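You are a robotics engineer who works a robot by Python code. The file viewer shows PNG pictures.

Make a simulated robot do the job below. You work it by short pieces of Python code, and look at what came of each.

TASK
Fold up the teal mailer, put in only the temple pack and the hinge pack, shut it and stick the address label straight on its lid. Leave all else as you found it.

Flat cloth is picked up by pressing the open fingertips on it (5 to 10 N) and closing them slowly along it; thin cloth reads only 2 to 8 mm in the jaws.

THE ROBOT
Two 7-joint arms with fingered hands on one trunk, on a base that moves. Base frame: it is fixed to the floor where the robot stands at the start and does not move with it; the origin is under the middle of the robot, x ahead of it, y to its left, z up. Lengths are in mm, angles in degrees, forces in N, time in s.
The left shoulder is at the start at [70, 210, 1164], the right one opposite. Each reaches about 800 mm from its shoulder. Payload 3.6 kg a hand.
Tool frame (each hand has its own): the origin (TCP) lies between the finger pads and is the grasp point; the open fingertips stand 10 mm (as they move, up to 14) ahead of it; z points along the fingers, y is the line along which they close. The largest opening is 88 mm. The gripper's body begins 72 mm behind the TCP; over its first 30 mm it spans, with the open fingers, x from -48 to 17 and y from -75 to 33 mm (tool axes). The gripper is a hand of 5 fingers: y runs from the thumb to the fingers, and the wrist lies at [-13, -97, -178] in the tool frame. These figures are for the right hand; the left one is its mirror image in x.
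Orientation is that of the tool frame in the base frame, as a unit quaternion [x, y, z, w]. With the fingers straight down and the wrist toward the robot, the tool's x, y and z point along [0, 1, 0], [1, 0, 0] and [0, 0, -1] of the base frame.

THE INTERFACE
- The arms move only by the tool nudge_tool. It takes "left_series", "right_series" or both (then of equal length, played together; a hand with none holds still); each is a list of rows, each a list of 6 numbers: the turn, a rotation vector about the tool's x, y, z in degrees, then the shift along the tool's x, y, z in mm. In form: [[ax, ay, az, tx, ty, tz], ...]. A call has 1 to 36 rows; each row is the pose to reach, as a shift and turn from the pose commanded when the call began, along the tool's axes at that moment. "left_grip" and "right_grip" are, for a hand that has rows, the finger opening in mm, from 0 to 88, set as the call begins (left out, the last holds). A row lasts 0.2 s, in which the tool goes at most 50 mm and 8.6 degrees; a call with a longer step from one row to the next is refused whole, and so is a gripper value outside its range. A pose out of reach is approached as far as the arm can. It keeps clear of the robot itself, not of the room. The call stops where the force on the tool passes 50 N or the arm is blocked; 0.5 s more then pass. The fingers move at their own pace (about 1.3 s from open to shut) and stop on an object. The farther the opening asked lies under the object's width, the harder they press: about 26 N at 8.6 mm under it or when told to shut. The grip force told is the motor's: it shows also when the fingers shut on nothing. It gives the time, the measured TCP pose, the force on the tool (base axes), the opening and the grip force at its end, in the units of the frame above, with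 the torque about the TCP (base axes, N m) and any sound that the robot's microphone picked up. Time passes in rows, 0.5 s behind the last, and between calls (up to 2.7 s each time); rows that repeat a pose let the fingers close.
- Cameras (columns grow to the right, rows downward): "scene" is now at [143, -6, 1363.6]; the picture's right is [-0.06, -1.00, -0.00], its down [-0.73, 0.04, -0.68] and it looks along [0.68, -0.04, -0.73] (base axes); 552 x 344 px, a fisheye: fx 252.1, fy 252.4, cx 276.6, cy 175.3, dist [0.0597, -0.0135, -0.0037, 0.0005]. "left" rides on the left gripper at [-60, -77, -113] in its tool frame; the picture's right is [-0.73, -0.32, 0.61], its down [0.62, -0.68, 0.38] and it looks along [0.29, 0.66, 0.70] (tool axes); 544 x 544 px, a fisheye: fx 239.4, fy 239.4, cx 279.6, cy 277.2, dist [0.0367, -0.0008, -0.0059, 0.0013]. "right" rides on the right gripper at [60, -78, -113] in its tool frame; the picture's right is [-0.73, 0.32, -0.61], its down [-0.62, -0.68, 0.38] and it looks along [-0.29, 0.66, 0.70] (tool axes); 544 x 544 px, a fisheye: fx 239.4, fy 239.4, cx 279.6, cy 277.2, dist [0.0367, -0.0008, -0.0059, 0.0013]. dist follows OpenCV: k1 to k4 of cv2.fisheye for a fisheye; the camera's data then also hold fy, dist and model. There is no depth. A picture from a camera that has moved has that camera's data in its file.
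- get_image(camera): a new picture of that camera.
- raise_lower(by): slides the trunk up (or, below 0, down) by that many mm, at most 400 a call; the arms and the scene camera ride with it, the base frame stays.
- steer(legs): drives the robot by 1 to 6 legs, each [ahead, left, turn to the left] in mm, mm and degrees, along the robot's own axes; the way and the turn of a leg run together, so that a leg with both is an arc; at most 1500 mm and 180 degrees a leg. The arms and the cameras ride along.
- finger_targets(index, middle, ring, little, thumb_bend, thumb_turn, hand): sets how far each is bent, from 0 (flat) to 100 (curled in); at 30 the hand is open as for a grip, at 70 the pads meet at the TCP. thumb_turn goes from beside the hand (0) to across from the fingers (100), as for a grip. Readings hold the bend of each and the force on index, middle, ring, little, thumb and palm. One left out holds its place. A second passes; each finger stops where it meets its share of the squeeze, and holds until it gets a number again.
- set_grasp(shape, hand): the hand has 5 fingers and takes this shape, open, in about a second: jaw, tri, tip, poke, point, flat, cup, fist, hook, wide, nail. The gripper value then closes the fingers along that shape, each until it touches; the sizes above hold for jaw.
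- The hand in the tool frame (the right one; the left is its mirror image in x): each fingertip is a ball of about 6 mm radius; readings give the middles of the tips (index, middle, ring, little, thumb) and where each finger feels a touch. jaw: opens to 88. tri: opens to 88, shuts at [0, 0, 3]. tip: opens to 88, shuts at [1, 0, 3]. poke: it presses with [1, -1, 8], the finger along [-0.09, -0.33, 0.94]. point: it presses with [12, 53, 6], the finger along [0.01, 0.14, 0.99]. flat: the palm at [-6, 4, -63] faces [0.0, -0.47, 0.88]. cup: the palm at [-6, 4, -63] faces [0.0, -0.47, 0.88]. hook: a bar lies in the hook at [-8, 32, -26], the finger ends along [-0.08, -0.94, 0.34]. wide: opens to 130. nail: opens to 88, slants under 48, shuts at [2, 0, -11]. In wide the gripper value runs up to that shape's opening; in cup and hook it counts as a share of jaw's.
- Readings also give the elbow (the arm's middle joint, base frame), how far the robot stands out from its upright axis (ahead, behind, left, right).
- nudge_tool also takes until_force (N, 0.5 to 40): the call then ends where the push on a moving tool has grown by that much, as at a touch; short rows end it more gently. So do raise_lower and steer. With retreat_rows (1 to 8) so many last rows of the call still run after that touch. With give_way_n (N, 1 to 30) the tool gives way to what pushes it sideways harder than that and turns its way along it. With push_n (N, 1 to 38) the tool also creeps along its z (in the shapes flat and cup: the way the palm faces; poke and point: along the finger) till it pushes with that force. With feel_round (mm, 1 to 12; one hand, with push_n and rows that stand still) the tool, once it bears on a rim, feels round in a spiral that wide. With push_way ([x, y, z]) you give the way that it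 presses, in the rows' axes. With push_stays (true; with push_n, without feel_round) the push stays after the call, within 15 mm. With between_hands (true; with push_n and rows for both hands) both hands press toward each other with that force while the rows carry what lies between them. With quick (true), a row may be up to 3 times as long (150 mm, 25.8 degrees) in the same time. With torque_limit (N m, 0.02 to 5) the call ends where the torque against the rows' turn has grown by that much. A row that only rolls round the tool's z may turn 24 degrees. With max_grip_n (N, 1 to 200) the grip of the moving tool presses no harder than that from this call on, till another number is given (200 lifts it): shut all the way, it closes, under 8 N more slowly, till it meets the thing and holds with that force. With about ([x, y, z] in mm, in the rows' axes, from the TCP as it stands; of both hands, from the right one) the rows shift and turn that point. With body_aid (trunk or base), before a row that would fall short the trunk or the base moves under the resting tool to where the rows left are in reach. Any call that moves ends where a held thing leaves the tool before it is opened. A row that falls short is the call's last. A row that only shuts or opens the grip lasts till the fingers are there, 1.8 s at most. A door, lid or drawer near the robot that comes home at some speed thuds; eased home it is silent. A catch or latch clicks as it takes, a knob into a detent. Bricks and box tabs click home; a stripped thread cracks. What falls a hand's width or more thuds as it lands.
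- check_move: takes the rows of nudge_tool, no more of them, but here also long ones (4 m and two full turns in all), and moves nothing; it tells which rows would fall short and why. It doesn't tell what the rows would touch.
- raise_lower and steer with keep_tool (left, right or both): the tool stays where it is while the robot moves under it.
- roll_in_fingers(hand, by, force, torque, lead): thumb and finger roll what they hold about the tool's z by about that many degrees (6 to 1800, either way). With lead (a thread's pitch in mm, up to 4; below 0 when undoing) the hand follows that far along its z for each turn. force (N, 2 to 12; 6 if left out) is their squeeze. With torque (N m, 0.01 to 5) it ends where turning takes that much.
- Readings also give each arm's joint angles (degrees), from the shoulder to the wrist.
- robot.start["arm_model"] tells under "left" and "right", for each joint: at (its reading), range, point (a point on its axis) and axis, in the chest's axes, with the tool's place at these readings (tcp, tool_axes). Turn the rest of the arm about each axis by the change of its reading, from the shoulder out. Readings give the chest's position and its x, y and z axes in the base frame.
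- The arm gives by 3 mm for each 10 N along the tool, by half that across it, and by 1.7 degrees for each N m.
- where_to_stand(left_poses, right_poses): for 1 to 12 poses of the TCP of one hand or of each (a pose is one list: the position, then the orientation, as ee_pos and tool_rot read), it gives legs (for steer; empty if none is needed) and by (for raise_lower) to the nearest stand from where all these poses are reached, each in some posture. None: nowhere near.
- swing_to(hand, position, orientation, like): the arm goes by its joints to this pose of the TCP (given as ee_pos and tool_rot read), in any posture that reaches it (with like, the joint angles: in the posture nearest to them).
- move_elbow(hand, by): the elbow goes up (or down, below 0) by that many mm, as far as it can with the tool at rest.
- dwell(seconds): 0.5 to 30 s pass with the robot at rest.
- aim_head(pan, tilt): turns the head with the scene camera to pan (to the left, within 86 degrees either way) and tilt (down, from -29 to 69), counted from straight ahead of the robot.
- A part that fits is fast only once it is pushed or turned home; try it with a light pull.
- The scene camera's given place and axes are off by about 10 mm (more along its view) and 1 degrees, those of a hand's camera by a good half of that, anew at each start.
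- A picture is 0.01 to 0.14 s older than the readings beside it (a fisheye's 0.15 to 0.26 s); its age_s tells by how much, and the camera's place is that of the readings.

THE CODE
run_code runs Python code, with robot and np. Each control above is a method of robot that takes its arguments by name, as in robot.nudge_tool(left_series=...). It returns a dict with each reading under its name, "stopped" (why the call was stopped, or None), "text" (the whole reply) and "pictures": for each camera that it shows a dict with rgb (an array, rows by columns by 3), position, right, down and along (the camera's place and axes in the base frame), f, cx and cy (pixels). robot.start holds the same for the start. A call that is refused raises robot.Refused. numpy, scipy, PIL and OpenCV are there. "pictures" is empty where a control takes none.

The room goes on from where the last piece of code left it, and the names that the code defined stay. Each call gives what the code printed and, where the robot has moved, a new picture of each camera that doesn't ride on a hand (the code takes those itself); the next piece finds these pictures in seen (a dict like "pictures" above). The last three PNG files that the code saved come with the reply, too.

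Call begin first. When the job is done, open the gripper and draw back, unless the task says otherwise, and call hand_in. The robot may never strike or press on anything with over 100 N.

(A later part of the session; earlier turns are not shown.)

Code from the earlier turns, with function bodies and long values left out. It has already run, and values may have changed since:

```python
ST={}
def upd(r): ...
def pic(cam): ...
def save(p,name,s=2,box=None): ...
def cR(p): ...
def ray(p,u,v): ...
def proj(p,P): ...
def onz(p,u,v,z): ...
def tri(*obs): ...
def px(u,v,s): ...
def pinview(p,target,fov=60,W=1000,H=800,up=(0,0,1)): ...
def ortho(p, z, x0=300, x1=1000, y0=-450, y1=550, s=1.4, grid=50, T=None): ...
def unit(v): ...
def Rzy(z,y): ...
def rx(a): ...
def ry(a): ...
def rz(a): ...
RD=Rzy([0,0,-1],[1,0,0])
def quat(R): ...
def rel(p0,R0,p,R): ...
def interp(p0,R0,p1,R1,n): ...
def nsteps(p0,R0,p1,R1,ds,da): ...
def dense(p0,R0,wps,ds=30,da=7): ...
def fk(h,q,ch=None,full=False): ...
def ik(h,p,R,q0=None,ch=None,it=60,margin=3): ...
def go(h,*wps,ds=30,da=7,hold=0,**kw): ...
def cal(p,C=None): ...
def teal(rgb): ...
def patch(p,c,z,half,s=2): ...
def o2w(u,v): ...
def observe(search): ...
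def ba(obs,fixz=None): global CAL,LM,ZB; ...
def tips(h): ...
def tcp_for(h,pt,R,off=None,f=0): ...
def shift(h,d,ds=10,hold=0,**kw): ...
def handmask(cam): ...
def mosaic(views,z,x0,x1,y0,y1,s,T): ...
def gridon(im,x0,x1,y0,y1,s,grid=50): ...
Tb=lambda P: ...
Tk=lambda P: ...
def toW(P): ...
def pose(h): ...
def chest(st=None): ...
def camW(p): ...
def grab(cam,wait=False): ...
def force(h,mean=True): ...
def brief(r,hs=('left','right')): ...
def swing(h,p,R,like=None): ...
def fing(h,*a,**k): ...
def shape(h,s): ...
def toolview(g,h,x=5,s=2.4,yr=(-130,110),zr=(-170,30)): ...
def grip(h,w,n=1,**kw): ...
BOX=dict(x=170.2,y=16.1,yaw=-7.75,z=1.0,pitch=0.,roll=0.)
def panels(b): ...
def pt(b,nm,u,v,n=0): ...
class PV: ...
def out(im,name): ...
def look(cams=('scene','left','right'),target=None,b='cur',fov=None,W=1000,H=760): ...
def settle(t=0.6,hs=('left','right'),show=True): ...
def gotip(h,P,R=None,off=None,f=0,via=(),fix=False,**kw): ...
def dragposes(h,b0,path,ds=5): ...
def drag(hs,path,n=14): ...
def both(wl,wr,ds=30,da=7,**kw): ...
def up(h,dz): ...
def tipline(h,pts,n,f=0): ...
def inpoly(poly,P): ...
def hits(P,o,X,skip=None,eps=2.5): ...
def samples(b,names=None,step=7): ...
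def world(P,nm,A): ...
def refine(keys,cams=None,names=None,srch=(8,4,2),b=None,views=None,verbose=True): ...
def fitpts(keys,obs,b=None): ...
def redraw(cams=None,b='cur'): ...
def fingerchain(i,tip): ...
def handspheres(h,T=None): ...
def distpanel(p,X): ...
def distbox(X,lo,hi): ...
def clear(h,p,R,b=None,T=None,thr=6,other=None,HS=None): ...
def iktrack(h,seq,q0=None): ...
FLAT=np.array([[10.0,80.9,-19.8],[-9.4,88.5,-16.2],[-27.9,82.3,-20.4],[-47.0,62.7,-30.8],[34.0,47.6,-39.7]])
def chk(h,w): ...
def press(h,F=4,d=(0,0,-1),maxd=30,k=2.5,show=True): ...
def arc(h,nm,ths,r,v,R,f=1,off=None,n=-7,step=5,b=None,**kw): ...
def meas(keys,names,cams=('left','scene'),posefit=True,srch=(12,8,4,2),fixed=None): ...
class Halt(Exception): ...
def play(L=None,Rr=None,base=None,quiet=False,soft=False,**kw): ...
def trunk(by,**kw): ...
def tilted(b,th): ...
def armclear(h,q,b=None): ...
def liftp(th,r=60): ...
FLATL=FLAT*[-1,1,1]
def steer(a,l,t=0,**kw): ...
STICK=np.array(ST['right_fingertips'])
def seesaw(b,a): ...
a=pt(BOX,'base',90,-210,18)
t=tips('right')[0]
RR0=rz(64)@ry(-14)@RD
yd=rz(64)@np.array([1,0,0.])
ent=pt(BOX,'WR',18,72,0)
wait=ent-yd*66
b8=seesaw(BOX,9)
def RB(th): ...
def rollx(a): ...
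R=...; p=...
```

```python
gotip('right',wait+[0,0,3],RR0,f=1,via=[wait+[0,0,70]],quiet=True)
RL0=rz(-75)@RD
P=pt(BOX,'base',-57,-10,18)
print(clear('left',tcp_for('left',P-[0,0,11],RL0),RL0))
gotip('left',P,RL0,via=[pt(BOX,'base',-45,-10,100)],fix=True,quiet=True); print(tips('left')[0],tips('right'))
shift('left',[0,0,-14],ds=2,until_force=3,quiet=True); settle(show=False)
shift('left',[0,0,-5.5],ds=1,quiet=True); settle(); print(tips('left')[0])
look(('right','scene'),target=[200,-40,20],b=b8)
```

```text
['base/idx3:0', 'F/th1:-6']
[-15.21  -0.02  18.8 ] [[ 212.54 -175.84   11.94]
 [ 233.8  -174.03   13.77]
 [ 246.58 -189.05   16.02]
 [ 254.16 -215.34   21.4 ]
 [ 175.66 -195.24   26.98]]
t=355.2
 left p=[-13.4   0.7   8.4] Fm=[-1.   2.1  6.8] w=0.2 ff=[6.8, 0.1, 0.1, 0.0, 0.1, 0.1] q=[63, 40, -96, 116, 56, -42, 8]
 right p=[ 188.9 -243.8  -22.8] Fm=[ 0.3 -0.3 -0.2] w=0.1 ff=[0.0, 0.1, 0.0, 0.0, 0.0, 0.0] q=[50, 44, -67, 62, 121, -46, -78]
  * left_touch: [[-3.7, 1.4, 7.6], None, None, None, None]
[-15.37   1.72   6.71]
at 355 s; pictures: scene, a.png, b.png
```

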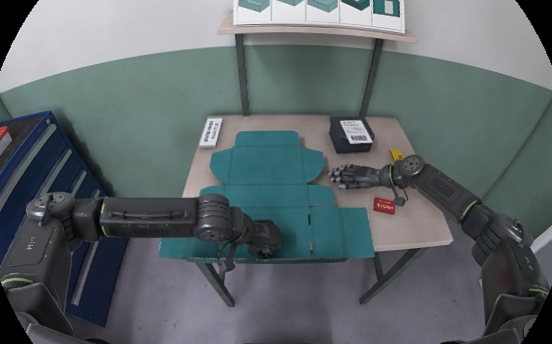

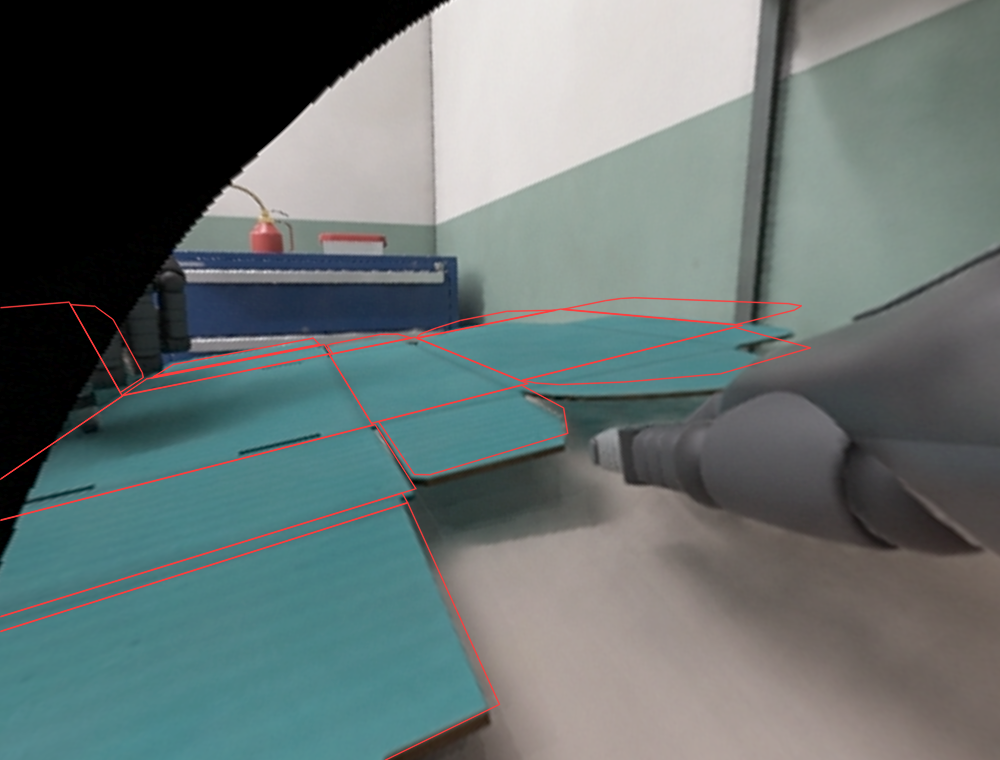

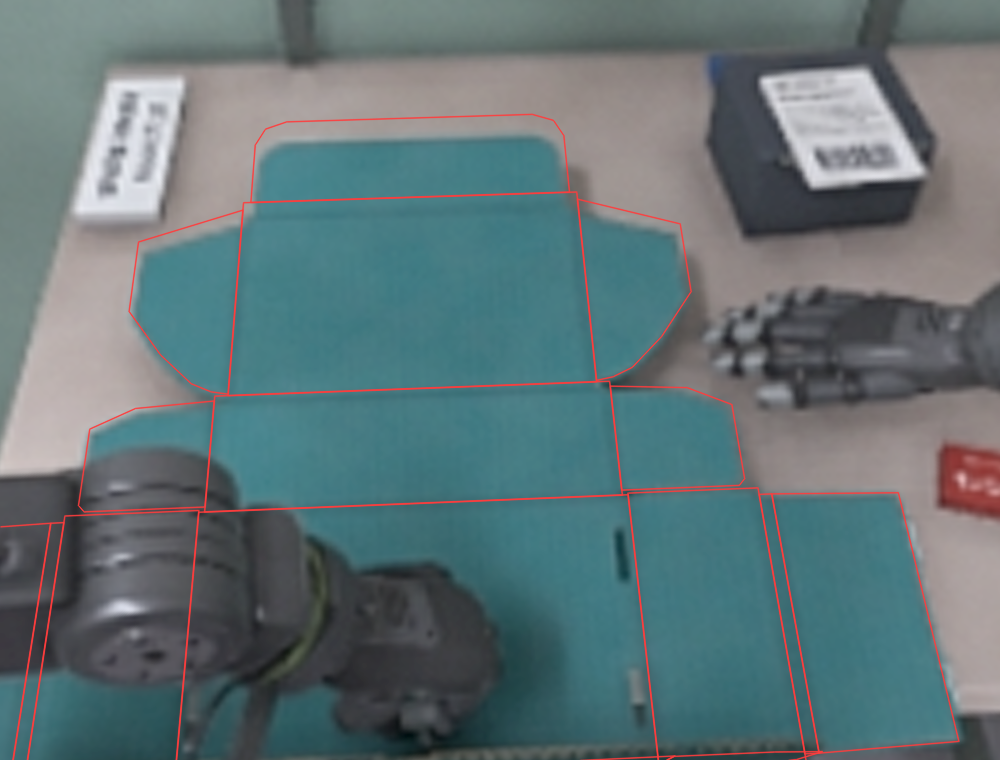

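```python
shift('left',[0,0,-1],ds=0.5,quiet=True)
gotip('right',[268,-112,12],RR0,f=1,via=[[248,-172,12]],ds=10); settle()
t=tips('left')[0]
tgt=pt(BOX,'base',12,-20)
play(L=tipline('left',[[t[0]+22,t[1]-4,9],[tgt[0],tgt[1],8]],[10,12]),push_n=10)
settle(); look(('right','scene'),target=[200,-40,20],b=dict(BOX,B=12))
```

```text
t=358.6
 right p=[ 223.5 -182.6  -24.2] F=[ 0.   0.3 -0.2] w=0.1 ff=[0.0, 0.1, 0.1, 0.0, 0.0, 0.0] q=[54, 33, -68, 53, 117, -45, -75]
  * left_touch: [[2.3, 0.3, 7.0], None, None, None, None]
t=359.2
 left p=[-12.3   1.    8. ] Fm=[-3.2  3.5 10.4] w=0.2 ff=[10.9, 0.0, 0.0, 0.0, 0.0, 0.0] q=[63, 40, -96, 116, 55, -42, 8]
 right p=[ 223.5 -182.3  -24.1] Fm=[-0.2 -0.2  0. ] w=0.1 ff=[0.0, 0.0, 0.1, 0.0, 0.0, 0.0] q=[54, 33, -68, 53, 117, -45, -75]
  * left_touch: [[2.4, 1.0, 7.7], None, None, None, None]
t=364.2
 left p=[ 54.  -11.9  11.5] F=[-6.   1.7 12.7] w=0.2 ff=[11.7, 0.0, 0.0, 0.0, 0.1, 0.0] q=[67, 34, -95, 102, 71, -40, -6]
  * left_touch: [[-4.1, 5.1, 9.2], None, None, None, None]
  * right_touch: [None, [-7.5, 61.2, -45.6], None, None, None]
t=365.0
 left p=[53.8 -9.7 11.6] Fm=[-4.1  1.2 11.9] w=0.2 ff=[11.9, 0.0, 0.0, 0.0, 0.1, 0.0] q=[67, 34, -95, 102, 71, -40, -6]
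 right p=[ 223.  -182.7  -24.9] Fm=[-0.  -0.3 -1.9] w=0.1 ff=[1.3, 0.0, 0.0, 0.0, 0.0, 0.1] q=[54, 33, -68, 52, 117, -45, -75]
  * left_touch: [[-4.0, 5.4, 9.4], None, None, None, None]
  * right_touch: [[10.5, 62.7, -38.7], None, None, None, None]
at 365 s; pictures: scene, a.png, b.png
```

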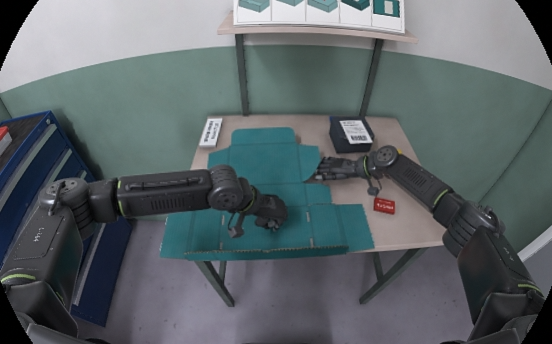

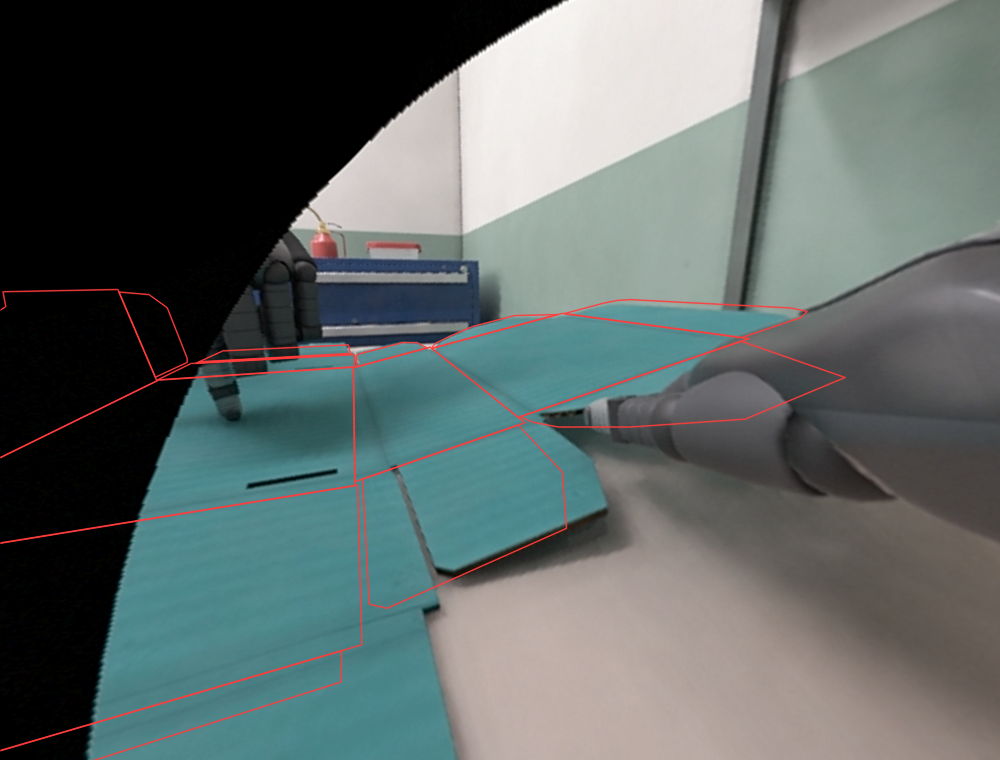

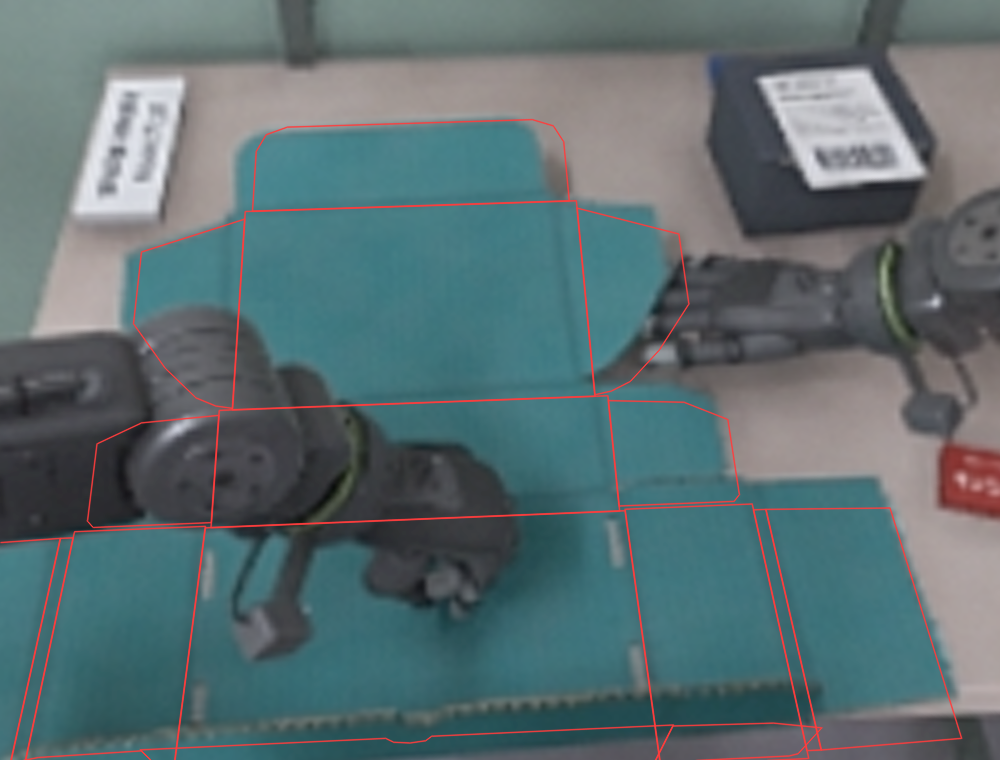

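```python
press('left',18,maxd=0)
BOX.update(x=50,y=13,yaw=2,B=10); look(); refine('x y yaw',srch=(10,5,2),names=['SL','SR','IL','IR']); refine('B',srch=(8,4,2),names=['BL','BR','WL','tuck'])
def backpose(th,u=14,v=78):
    b=dict(BOX,B=th); yaw=BOX['yaw']+63+min(1,max(0,th-10)/60)*27; R=rz(yaw)@ry(-14)@rx(-min(max(th-8,0),90)*0.65)@RD
    return (tcp_for('right',pt(b,'WR',u,v,-14),R,off=FLAT[1]),R)
print(pose('right')[0],backpose(10)[0])
go('right',*[backpose(t) for t in range(12,52,4)],ds=10); settle()
BOX['B']=52; look()
```

```text
left pressing 16.2 tip [ 52.94 -11.62   9.01] [16.2, 0.0, 0.0, 0.0, 0.0, 0.0]
{'x': 51.9, 'y': 10.7, 'yaw': 3.8} n [168, 73, 71] med 0.74
{'B': 12.9} n [122, 19, 153] med 0.72
[ 223.19 -182.67  -24.8 ] [ 244.78 -167.56  -23.76]
t=370.6
 right p=[ 236.1 -178.2   63.1] F=[ 2.1 -0.8 -1.1] w=0.0 ff=[2.6, 0.0, 0.0, 0.1, 0.0, 0.0] q=[56, 43, -67, 74, 112, -39, -86]
  * left_touch: [[-4.0, 6.2, 9.1], None, None, None, None]
  * right_touch: [[12.9, 76.3, -36.0], None, None, None, None]
t=371.3
 left p=[ 56.4 -10.5  11.6] Fm=[-0.   1.6 16.2] w=0.2 ff=[16.3, 0.1, 0.0, 0.1, 0.0, 0.0] q=[66, 34, -94, 101, 71, -40, -7]
 right p=[ 235.8 -178.1   63.3] Fm=[ 2.1 -0.5 -1.3] w=0.0 ff=[2.3, 0.0, 0.0, 0.0, 0.0, 0.1] q=[56, 43, -67, 74, 112, -39, -86]
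  * left_touch: [[-4.0, 6.1, 9.6], None, None, None, None]
  * right_touch: [[13.0, 84.0, -26.9], None, None, None, None]
at 371 s; pictures: scene, a.png, b.png, c.png
```

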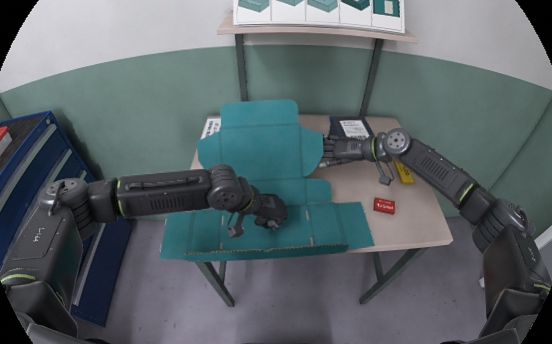

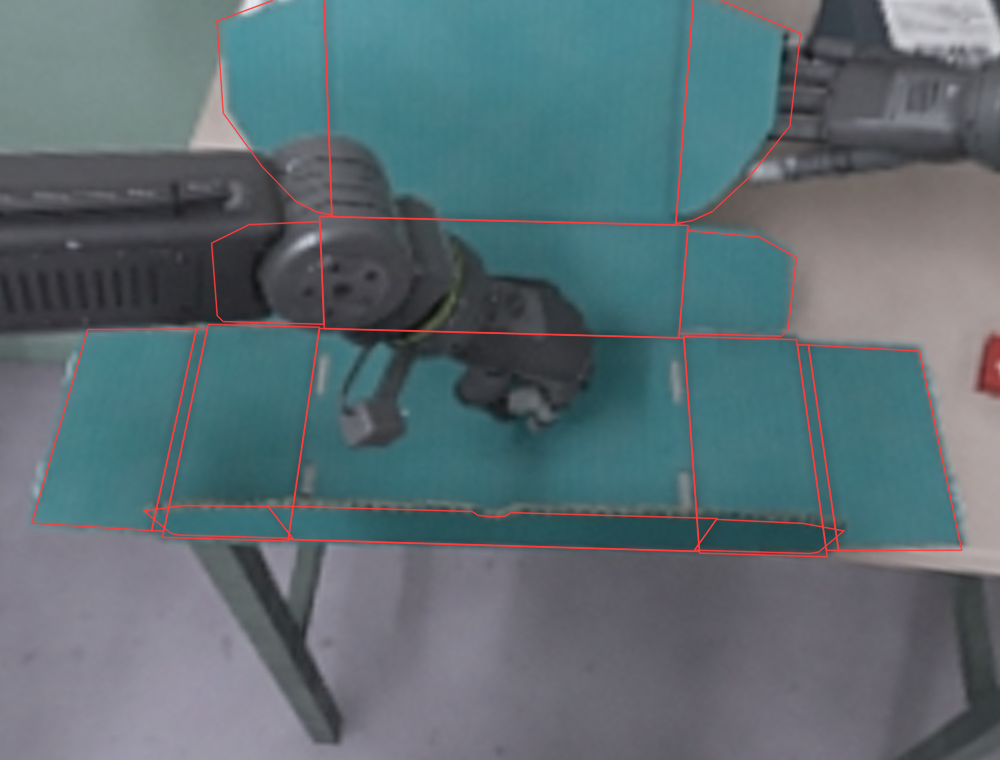

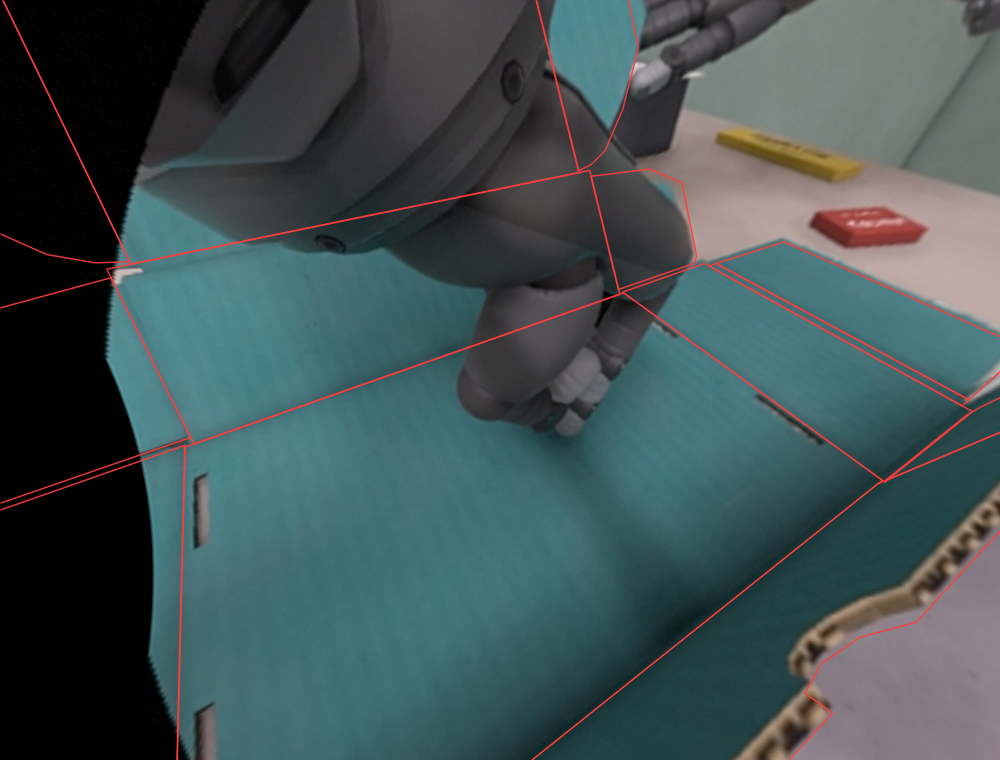

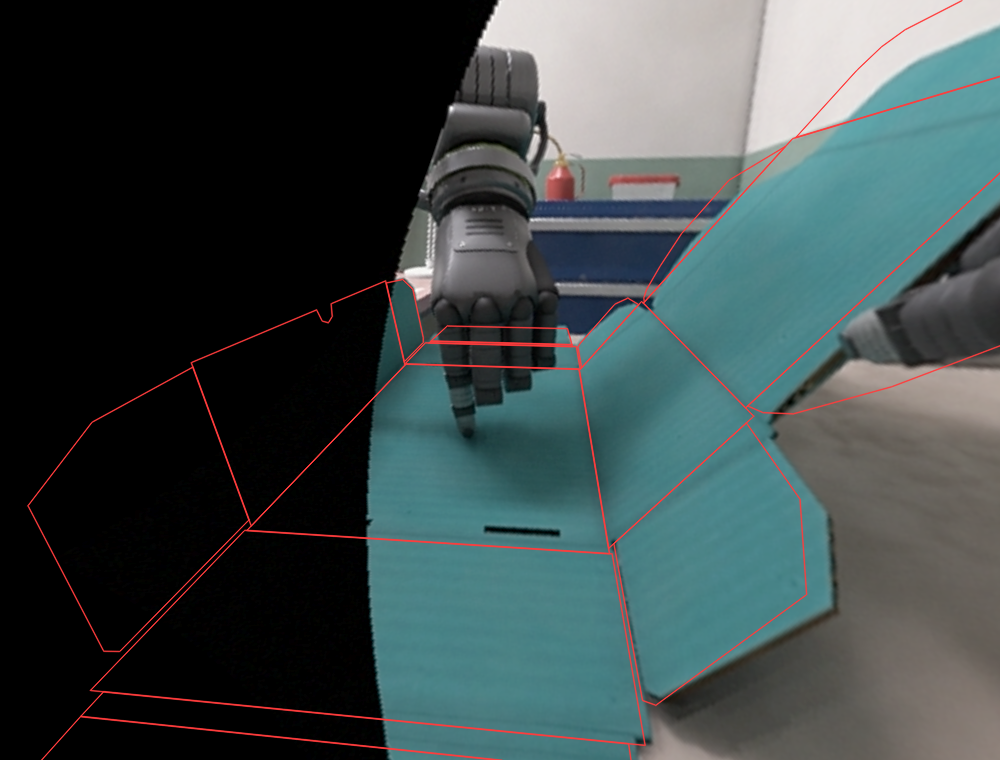

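```python
for th in(90,95,100,105): print(th,clear('left',*pose('left'),dict(BOX,B=th),thr=10),armclear('left',ST['left_joint angles'],dict(BOX,B=th)))
w=[backpose(t,u=max(-6,14-(t-48))) for t in range(52,97,4)]
chk('right',w)
go('right',*w,ds=10); settle()
BOX['B']=92; look(target=[100,0,120],fov={'scene':75,'left':100,'right':100})
```

```text
90 ['base/idx3:1', 'table/idx3:3'] ('lid', 28)
95 ['base/idx3:1', 'lid/wrist:-2', 'tuck/wrist:2', 'WL/wrist:5', 'table/idx3:3'] ('lid', 11)
100 ['base/idx3:1', 'B/palm:8', 'B/lit1:9', 'lid/wrist:-20', 'lid/flange:-2', 'lid/palm:8', 'lid/lit1:9', 'tuck/wrist:-16', 'WL/wrist:-10', 'table/idx3:3'] ('lid', -6)
105 ['base/idx3:1', 'B/palm:2', 'B/lit1:3', 'lid/wrist:-37', 'lid/flange:-17', 'lid/palm:1', 'lid/lit1:2', 'tuck/wrist:-33', 'WL/wrist:-23', 'table/idx3:3'] ('lid', -24)
every row is in reach
t=374.7
 right p=[ 145.5 -169.7  116.5] F=[ 3.5 -0.8 -0.1] w=80.5 ff=[0.0, 0.0, 0.0, 0.0, 2.6, 0.0] q=[44, 64, -68, 112, 94, -5, -89]
  * left_touch: [[-4.4, 3.4, 9.7], None, None, None, None]
  * right_touch: [None, None, None, None, [40.9, 52.6, -41.3]]
t=375.4
 left p=[ 56.3 -11.2  12.4] Fm=[-0.7  3.2 15.9] w=0.2 ff=[15.9, 0.1, 0.1, 0.1, 0.0, 0.0] q=[67, 34, -94, 101, 71, -40, -7]
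 right p=[ 145.1 -169.4  116.7] Fm=[ 2.4 -0.9  0.5] w=80.5 ff=[0.0, 0.1, 0.0, 0.0, 2.4, 0.0] q=[44, 64, -68, 112, 95, -5, -89]
  * left_touch: [[-4.4, 2.8, 8.6], None, None, None, None]
  * right_touch: [None, None, None, None, [39.9, 53.1, -39.8]]
at 375 s; pictures: scene, a.png, b.png, c.png
```

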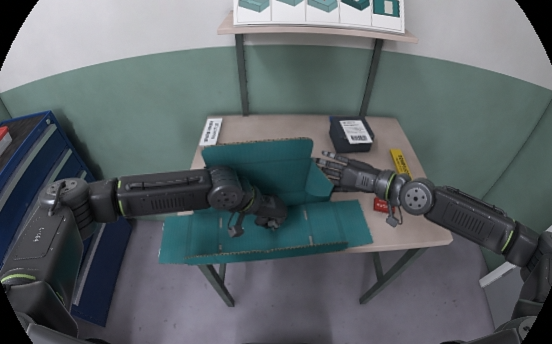

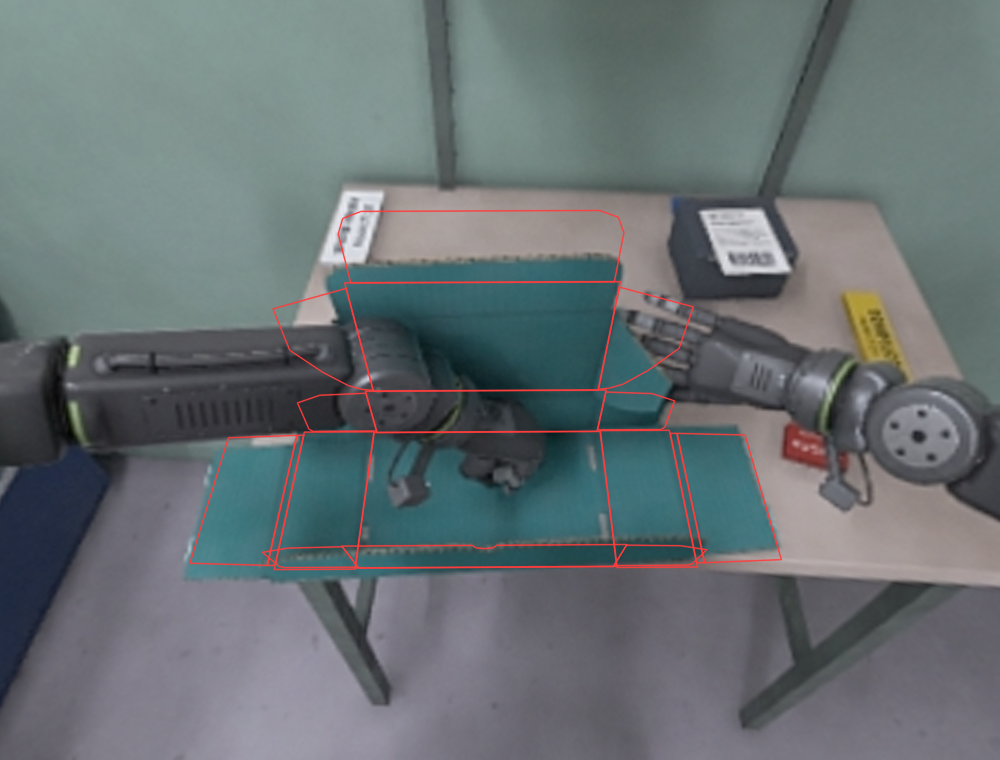

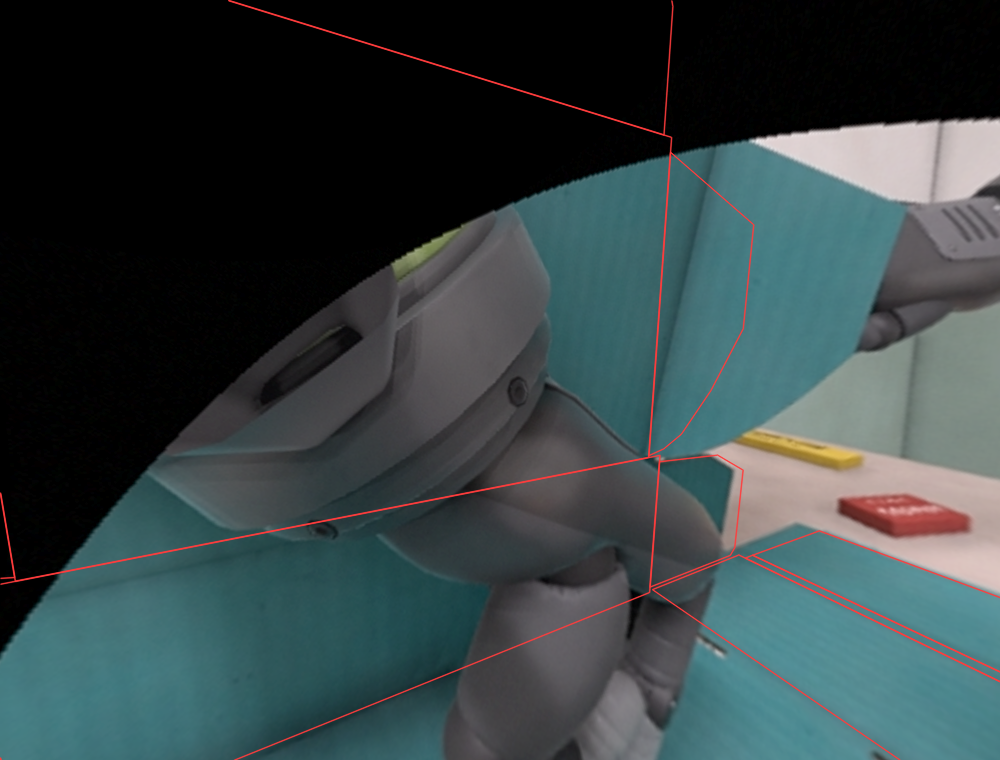

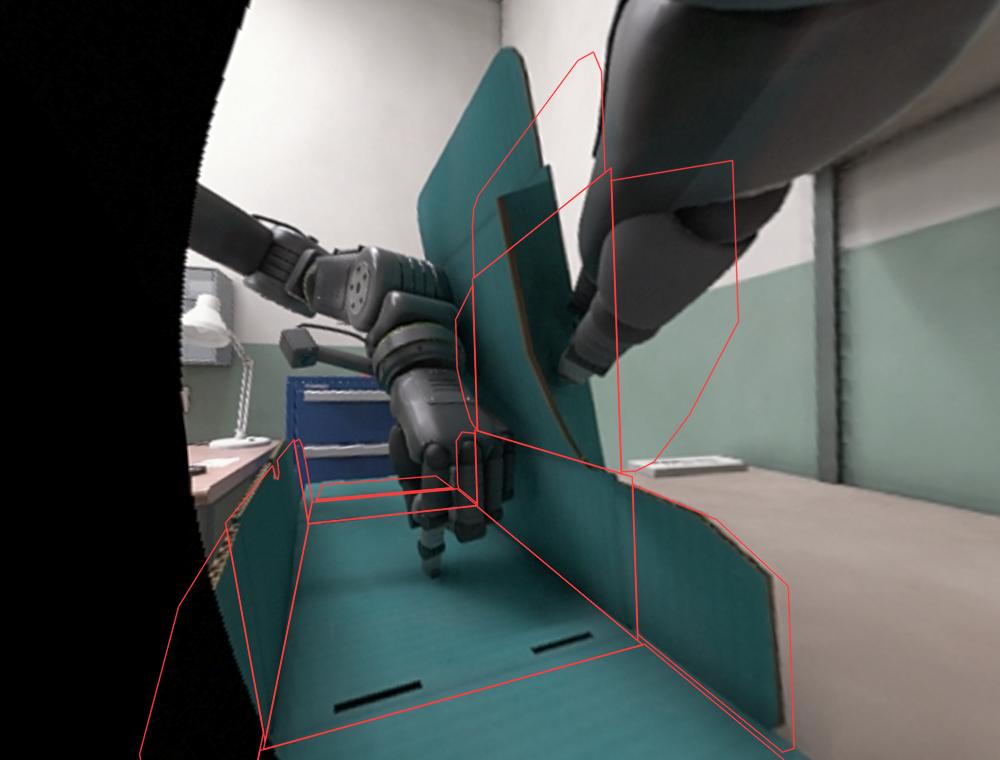

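```python
go('right',*[backpose(t,u=0) for t in range(90,40,-6)],ds=12,quiet=True)
p,R=pose('right'); go('right',(p+[-5,-90,10],R),(np.array([60,-260,140.]),rz(62)@RD),quiet=True)
shift('left',[0,0,15],ds=4,quiet=True); go('left',(np.array([40,30,110.]),rz(-70)@RD),(np.array([20,200,150.]),rz(-60)@RD),quiet=True)
BOX.update(x=51,y=12,yaw=6,B=58,lid=0,WR=25); look(target=[90,0,70],fov={'scene':70,'left':100,'right':100})
refine('x y yaw',srch=(10,5,2),names=['SL','SR','IL','IR']); refine('B',srch=(10,6,3),names=['BL','BR']); refine('lid',srch=(14,8,4,2),names=['WL','lid','tuck']);refine('WR',srch=(14,8,4,2),names=['WR']); refine('F',srch=(5,2),names=['F','FL','FR']); redraw(('scene','left','right'))
```

```text
{'x': 49.8, 'y': 13.0, 'yaw': 6.4} n [196, 189, 189] med 0.61
{'B': 61.8} n [55, 40, 51] med 0.66
{'lid': -1.3} n [195, 103, 196] med 0.79
{'WR': 25.7} n [32, 41, 20] med 0.51
{'F': 80.0} n [88, 12, 34] med 0.6
at 388 s; pictures: scene, a.png, b.png, c.png
```

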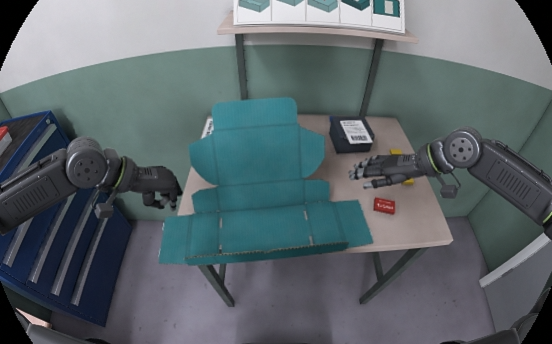

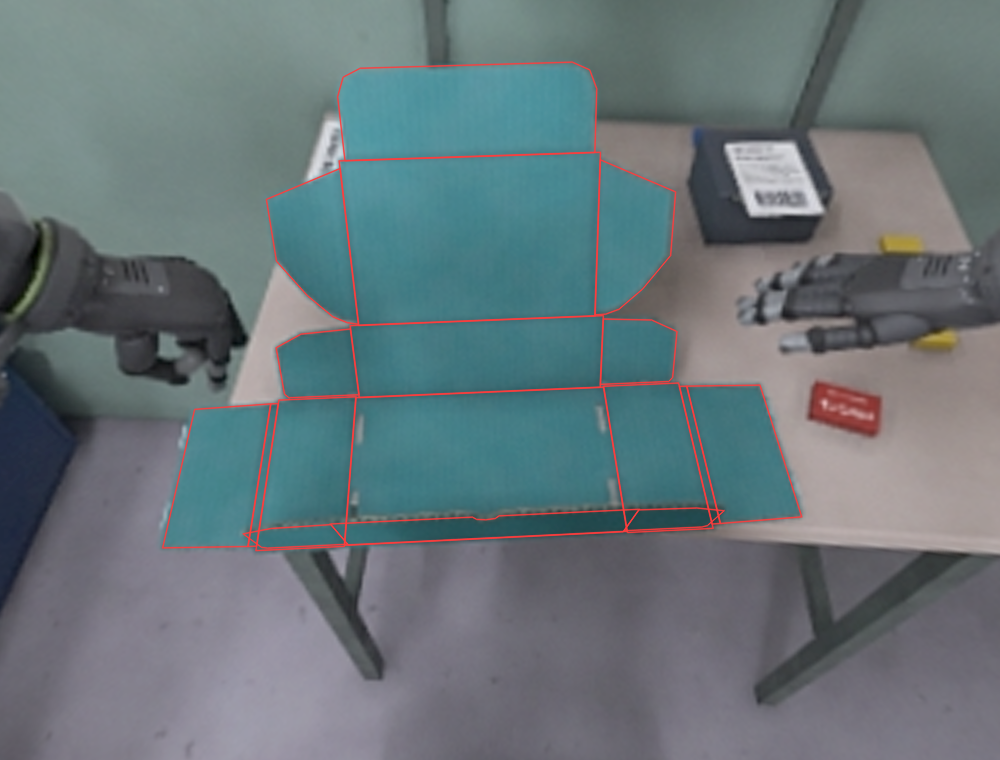

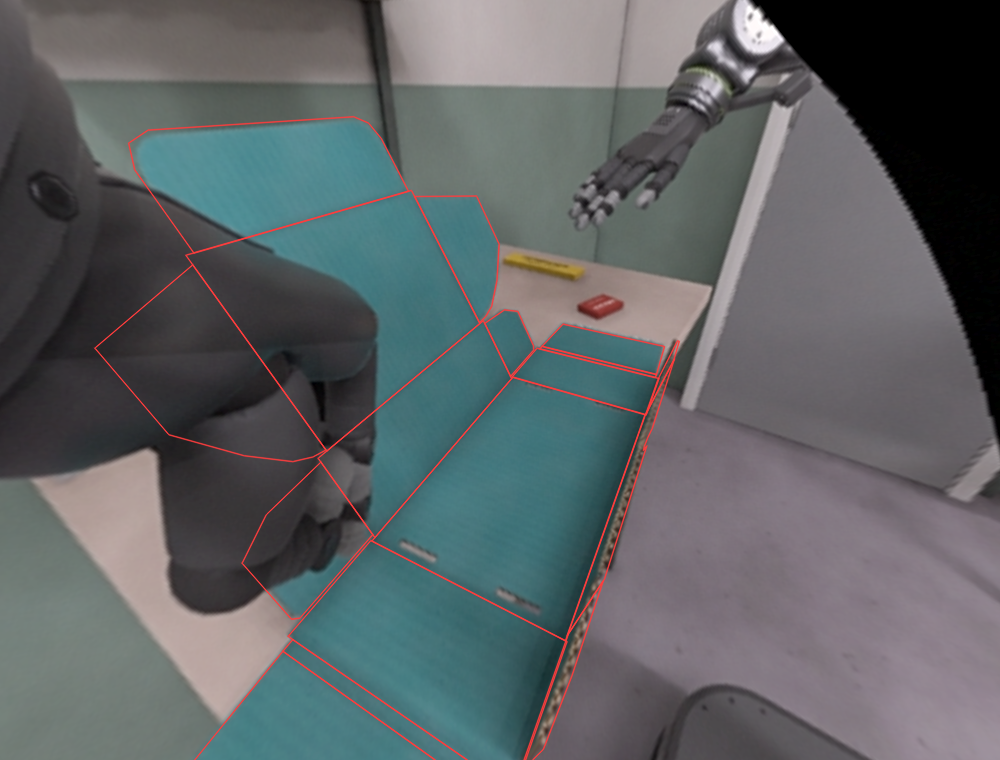

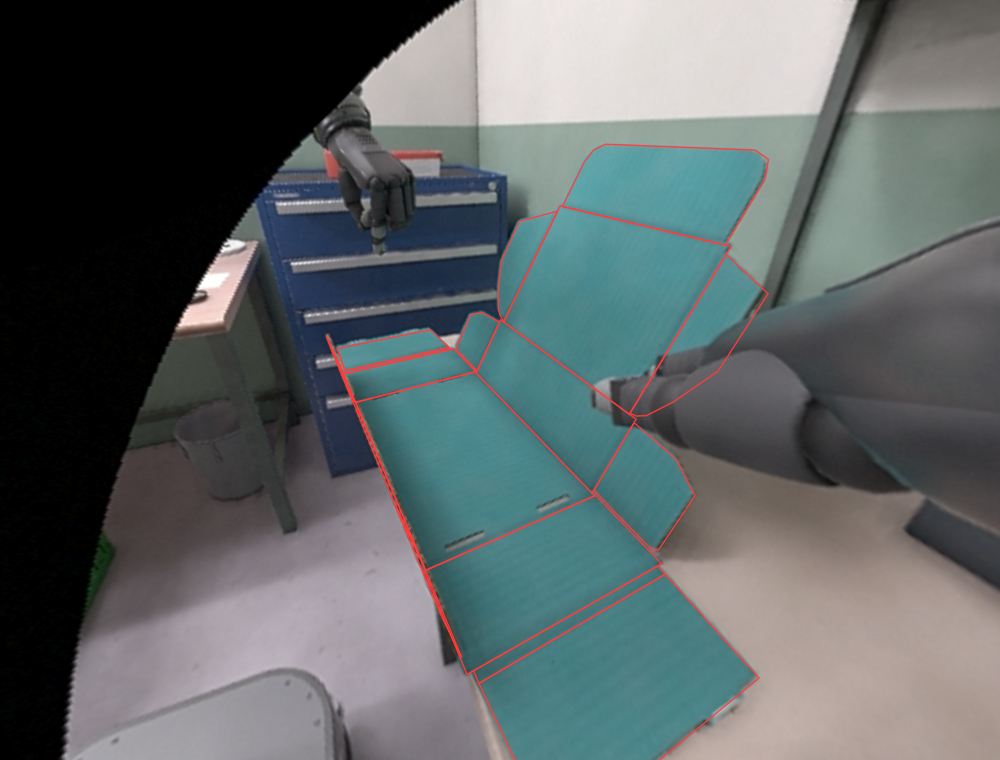

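```python
BOX.update(F=81,lid=0)
b=dict(BOX,B=130,lid=15,WR=26)
for tl,xx,yy,dyaw in((-12,-15,80,0),(-8,-15,95,0),(-12,-12,90,0),(0,-15,100,0)):
    R=rz(-90+BOX['yaw']+dyaw)@ry(tl)@RD; p=pt(BOX,'base',xx,yy,7)-R@FLATL[1]; q,e,ea=ik('left',p,R)
    print(tl,xx,yy,[c for c in clear('left',p,R,b,T=FLATL,thr=8) if not c.startswith(('table','base'))],np.round(q),round(e))
R=rz(-75)@RD; p=tcp_for('left',pt(BOX,'base',15,225,7),R); print(clear('left',p,R,b,thr=12),ik('left',p,R))
RS=rz(BOX['yaw']+88)@ry(-10)@RD
for th,ld in((60,0),(75,6),(92,14),(110,15),(130,15)):
    b=dict(BOX,B=th,lid=ld); p=pt(b,'lid',134,-65,-7.5)-RS@STICK[0]; q,e,ea=ik('right',p,RS)
    print(th,clear('right',p,RS,b,T=STICK),np.round(q),round(e),armclear('right',q,b))
```

```text
-12 -15 80 ['FL/th2:5'] [ 32.  61. -63. 100. 110. -44. -75.] 0
-8 -15 95 ['FL/th2:6'] [ 37.  64. -68. 102. 108. -44. -71.] 0
-12 -12 90 [] [ 32.  61. -62.  99. 112. -45. -77.] 0
0 -15 100 ['FL/th2:7', 'SL/idx3:8'] [ 47.  65. -76. 107.  98. -46. -58.] 0
['BL/mid1:12', 'IL/idx3:-0', 'table/idx3:2'] (array([ 48.43,  67.36, -72.97, 101.34, 102.41, -46.96, -57.47]), 2.8430589827255737e-13, 2.3371809545005248e-14)
60 ['lid/idx2:-5', 'tuck/idx1:-7', 'WR/idx1:3'] [  87.    9. -115.   19.  161.  -78.  -96.] 4 ('WR', 110)
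75 ['lid/idx2:-1', 'tuck/idx1:-2', 'WR/idx1:6'] [ 79.  31. -78.  62. 123. -72. -71.] 0 ('tuck', 124)
92 ['lid/idx3:0', 'tuck/idx2:3'] [ 75.  46. -76.  90. 118. -65. -60.] 0 ('tuck', 130)
110 ['lid/idx3:0', 'tuck/idx3:5'] [ 67.  55. -73. 107. 113. -60. -54.] 0 ('tuck', 138)
130 ['lid/idx3:1', 'tuck/idx3:5'] [ 56.  61. -71. 117. 107. -54. -53.] 0 ('WR', 141)
at 388 s; pictures: none, as the robot has not moved
```

```python
shape('left','flat'); shape('right','poke'); fing('right',index=0); fing('right',index=0); settle(0.6,show=False)
RL0=rz(-90+BOX['yaw'])@ry(-8)@RD
P=pt(BOX,'base',-12,92,22)
gotip('left',P,RL0,f=1,via=[P+[0,30,70]],quiet=True)
press('left',10,k=1.5); print(tips('left'),ST['left_fingertips'])
def lidpush(th,ld,n=-7.5,v=-65,u=134):
    yaw=BOX['yaw']+70+np.clip((th-60)/35,0,1)*18; R=rz(yaw)@ry(-10)@RD
    return (pt(dict(BOX,B=th,lid=ld),'lid',u,v,n)-R@STICK[0],R)
w=[lidpush(62,0,-42,-150),lidpush(62,0,-42,-65)]
print([c for c in [clear('right',*x) for x in dense(*pose('right'),w,ds=15)] if c]); chk('right',w)
look(('scene',),target=[90,0,70],fov=70)
```

```text
left pressing 8.6 tip [  7.4  109.5    6.83] [0.9, 6.5, 1.4, 0.0, 0.0, 0.0]
[[  7.4  109.5    6.83]
 [ 28.   102.37   5.6 ]
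 [ 44.65 112.96   6.99]
 [ 60.52 134.99  14.  ]
 [-20.41 142.1   19.15]] [[-10.2, 81.2, -21.1], [9.4, 90.4, -18.3], [27.2, 82.2, -21.0], [45.6, 63.6, -31.1], [-33.9, 48.0, -39.1]]
[['WR/idx3:3'], ['WR/idx3:-3'], ['WR/idx3:5']]
every row is in reach
at 403 s; pictures: scene, a.png
```

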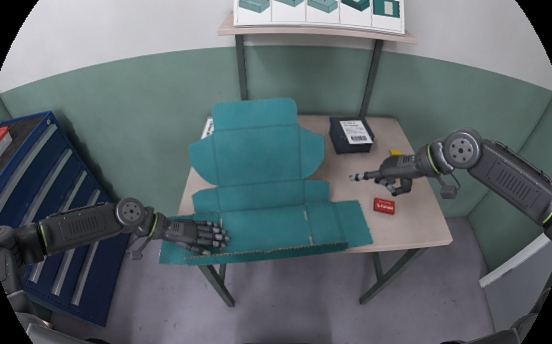

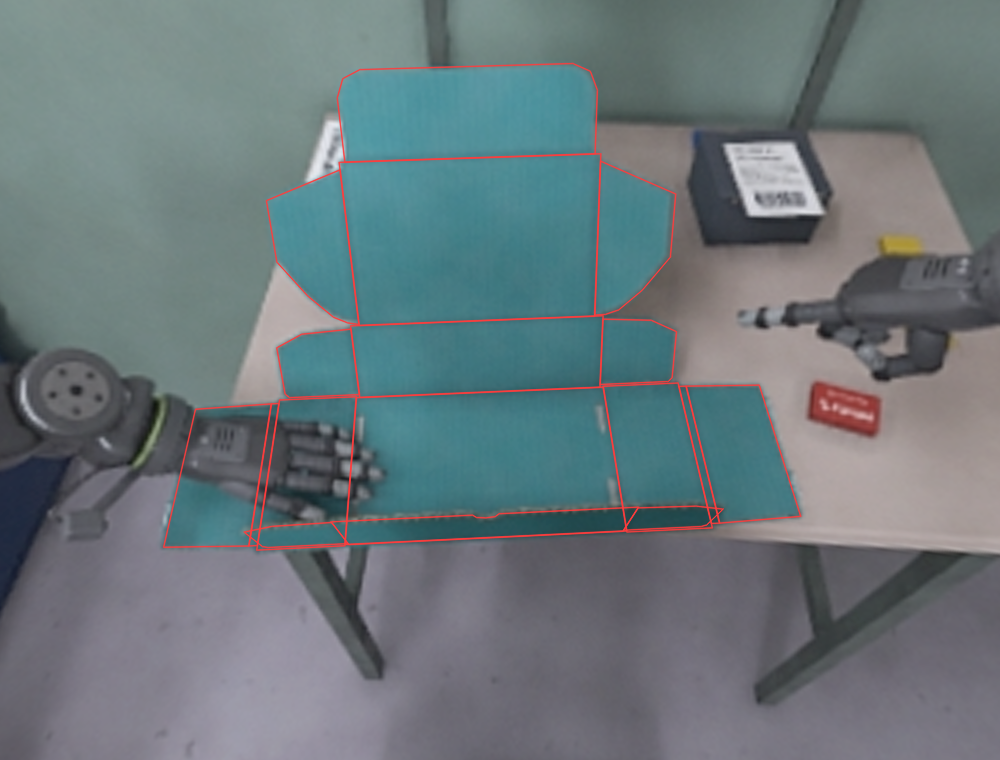

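```python
shift('left',[0,0,-1.5],quiet=True)
w=[lidpush(62,0,-40,-205),lidpush(62,0,-42,-150),lidpush(62,0,-42,-65)]
print([c for c in [clear('right',*x) for x in dense(*pose('right'),w,ds=15)] if c])
go('right',*w,ds=20,quiet=True)
go('right',lidpush(62,0),*[lidpush(t,np.clip((t-62)/30,0,1)*14) for t in range(66,111,4)],ds=14); settle()
BOX.update(B=110,lid=14); look(target=[70,0,90],fov={'scene':70,'left':100,'right':100})
```

```text
[]
t=406.2
 right p=[ 270.  -245.   129.7] F=[ 0.8 -0.4 -0.3] w=68.9 ff=[0.0, 0.1, 0.1, 0.0, 0.0, 0.0] q=[78, 21, -65, 15, 114, -82, -90]
  * left_touch: [[-10.5, 80.1, -16.4], [9.1, 88.7, -13.8], [28.4, 80.2, -14.3], None, None]
  * right hand out of reach, approached as far as the arm can: row 11 (row 11: joint 6 at its end (1 is at the shoulder); short by 4.0 mm and 0.0 degrees)
Traceback (most recent call last):
  File "code61", line 5, in <module>
    go('right',*w,ds=20,quiet=True)
    ~~^^^^^^^^^^^^^^^^^^^^^^^^^^^^^
  File "code7", line 32, in go
    return play(**{('L' if h=='left' else 'Rr'):s},**kw)
  File "code43", line 7, in play
    if bad and not soft: raise Halt('unexpected stop')
                         ^^^^^^^^^^^^^^^^^^^^^^^^^^^^^
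Halt: unexpected stop
at 406 s; pictures: scene
```

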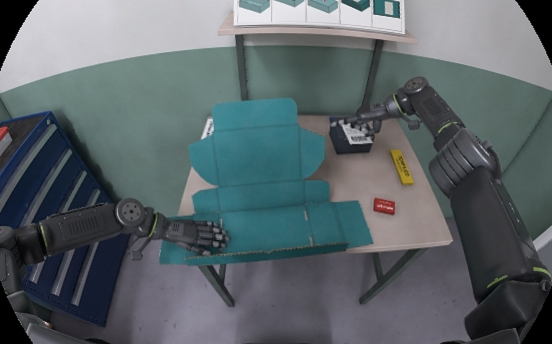

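```python
def lidpush(th,ld,n=None,v=None,u=134):
    k=np.clip((th-62)/33,0,1); yaw=BOX['yaw']+60+k*28; R=rz(yaw)@ry(-10)@RD
    n=-24+k*16.5 if n is None else n; v=-84+k*19 if v is None else v
    return (pt(dict(BOX,B=th,lid=ld),'lid',u,v,n)-R@STICK[0],R)
w=[lidpush(62,0,-24,-150),lidpush(62,0,-27,-84)]
w2=[lidpush(t,np.clip((t-62)/30,0,1)*14) for t in range(66,111,4)]
print([c for c in [clear('right',*x) for x in dense(*pose('right'),w,ds=15)] if c]); chk('right',dense(*pose('right'),w+w2,ds=25))
```

```text
[['lid/idx1:1', 'tuck/idx2:5', 'WR/th2:1', 'WR/idx1:1']]
every row is in reach
at 406 s; pictures: scene
```

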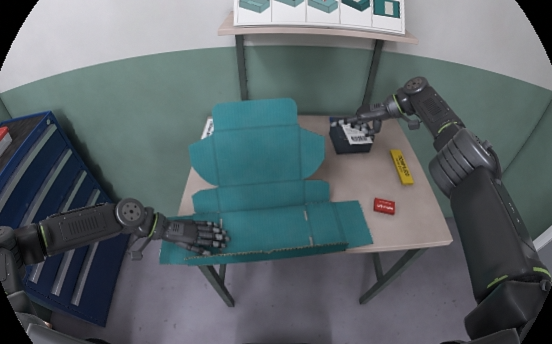

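```python
go('right',*w,ds=20,quiet=True)
go('right',*w2,ds=14); settle()
BOX.update(B=110,lid=14); look(target=[70,0,90],fov={'scene':70,'left':100,'right':100})
```

```text
t=414.8
 right p=[  54.5 -128.3  151.4] F=[ 1.8 -0.1 -0.4] w=74.3 ff=[0.7, 0.0, 0.0, 0.0, 0.0, 0.0] q=[70, 55, -76, 106, 115, -59, -54]
  * left_touch: [None, [9.1, 88.8, -13.6], None, None, None]
  * right_touch: [[14.7, 87.2, -29.0], None, None, None, None]
t=415.8
 left p=[  7.1 186.4 -26.6] Fm=[-0.4 -0.8 12.9] w=0.0 ff=[0.0, 13.5, 0.1, 0.1, 0.0, 0.0] q=[53, 65, -90, 101, 122, -36, -81]
 right p=[  54.6 -128.5  151.5] Fm=[0.2 0.1 0.1] w=65.6 ff=[0.6, 0.1, 0.0, 0.0, 0.0, 0.0] q=[70, 55, -76, 106, 115, -59, -54]
  * left_touch: [None, [8.9, 87.7, -13.2], None, None, None]
  * right_touch: [[4.5, 76.4, -15.7], None, None, None, None]
at 416 s; pictures: scene, a.png, b.png, c.png
```

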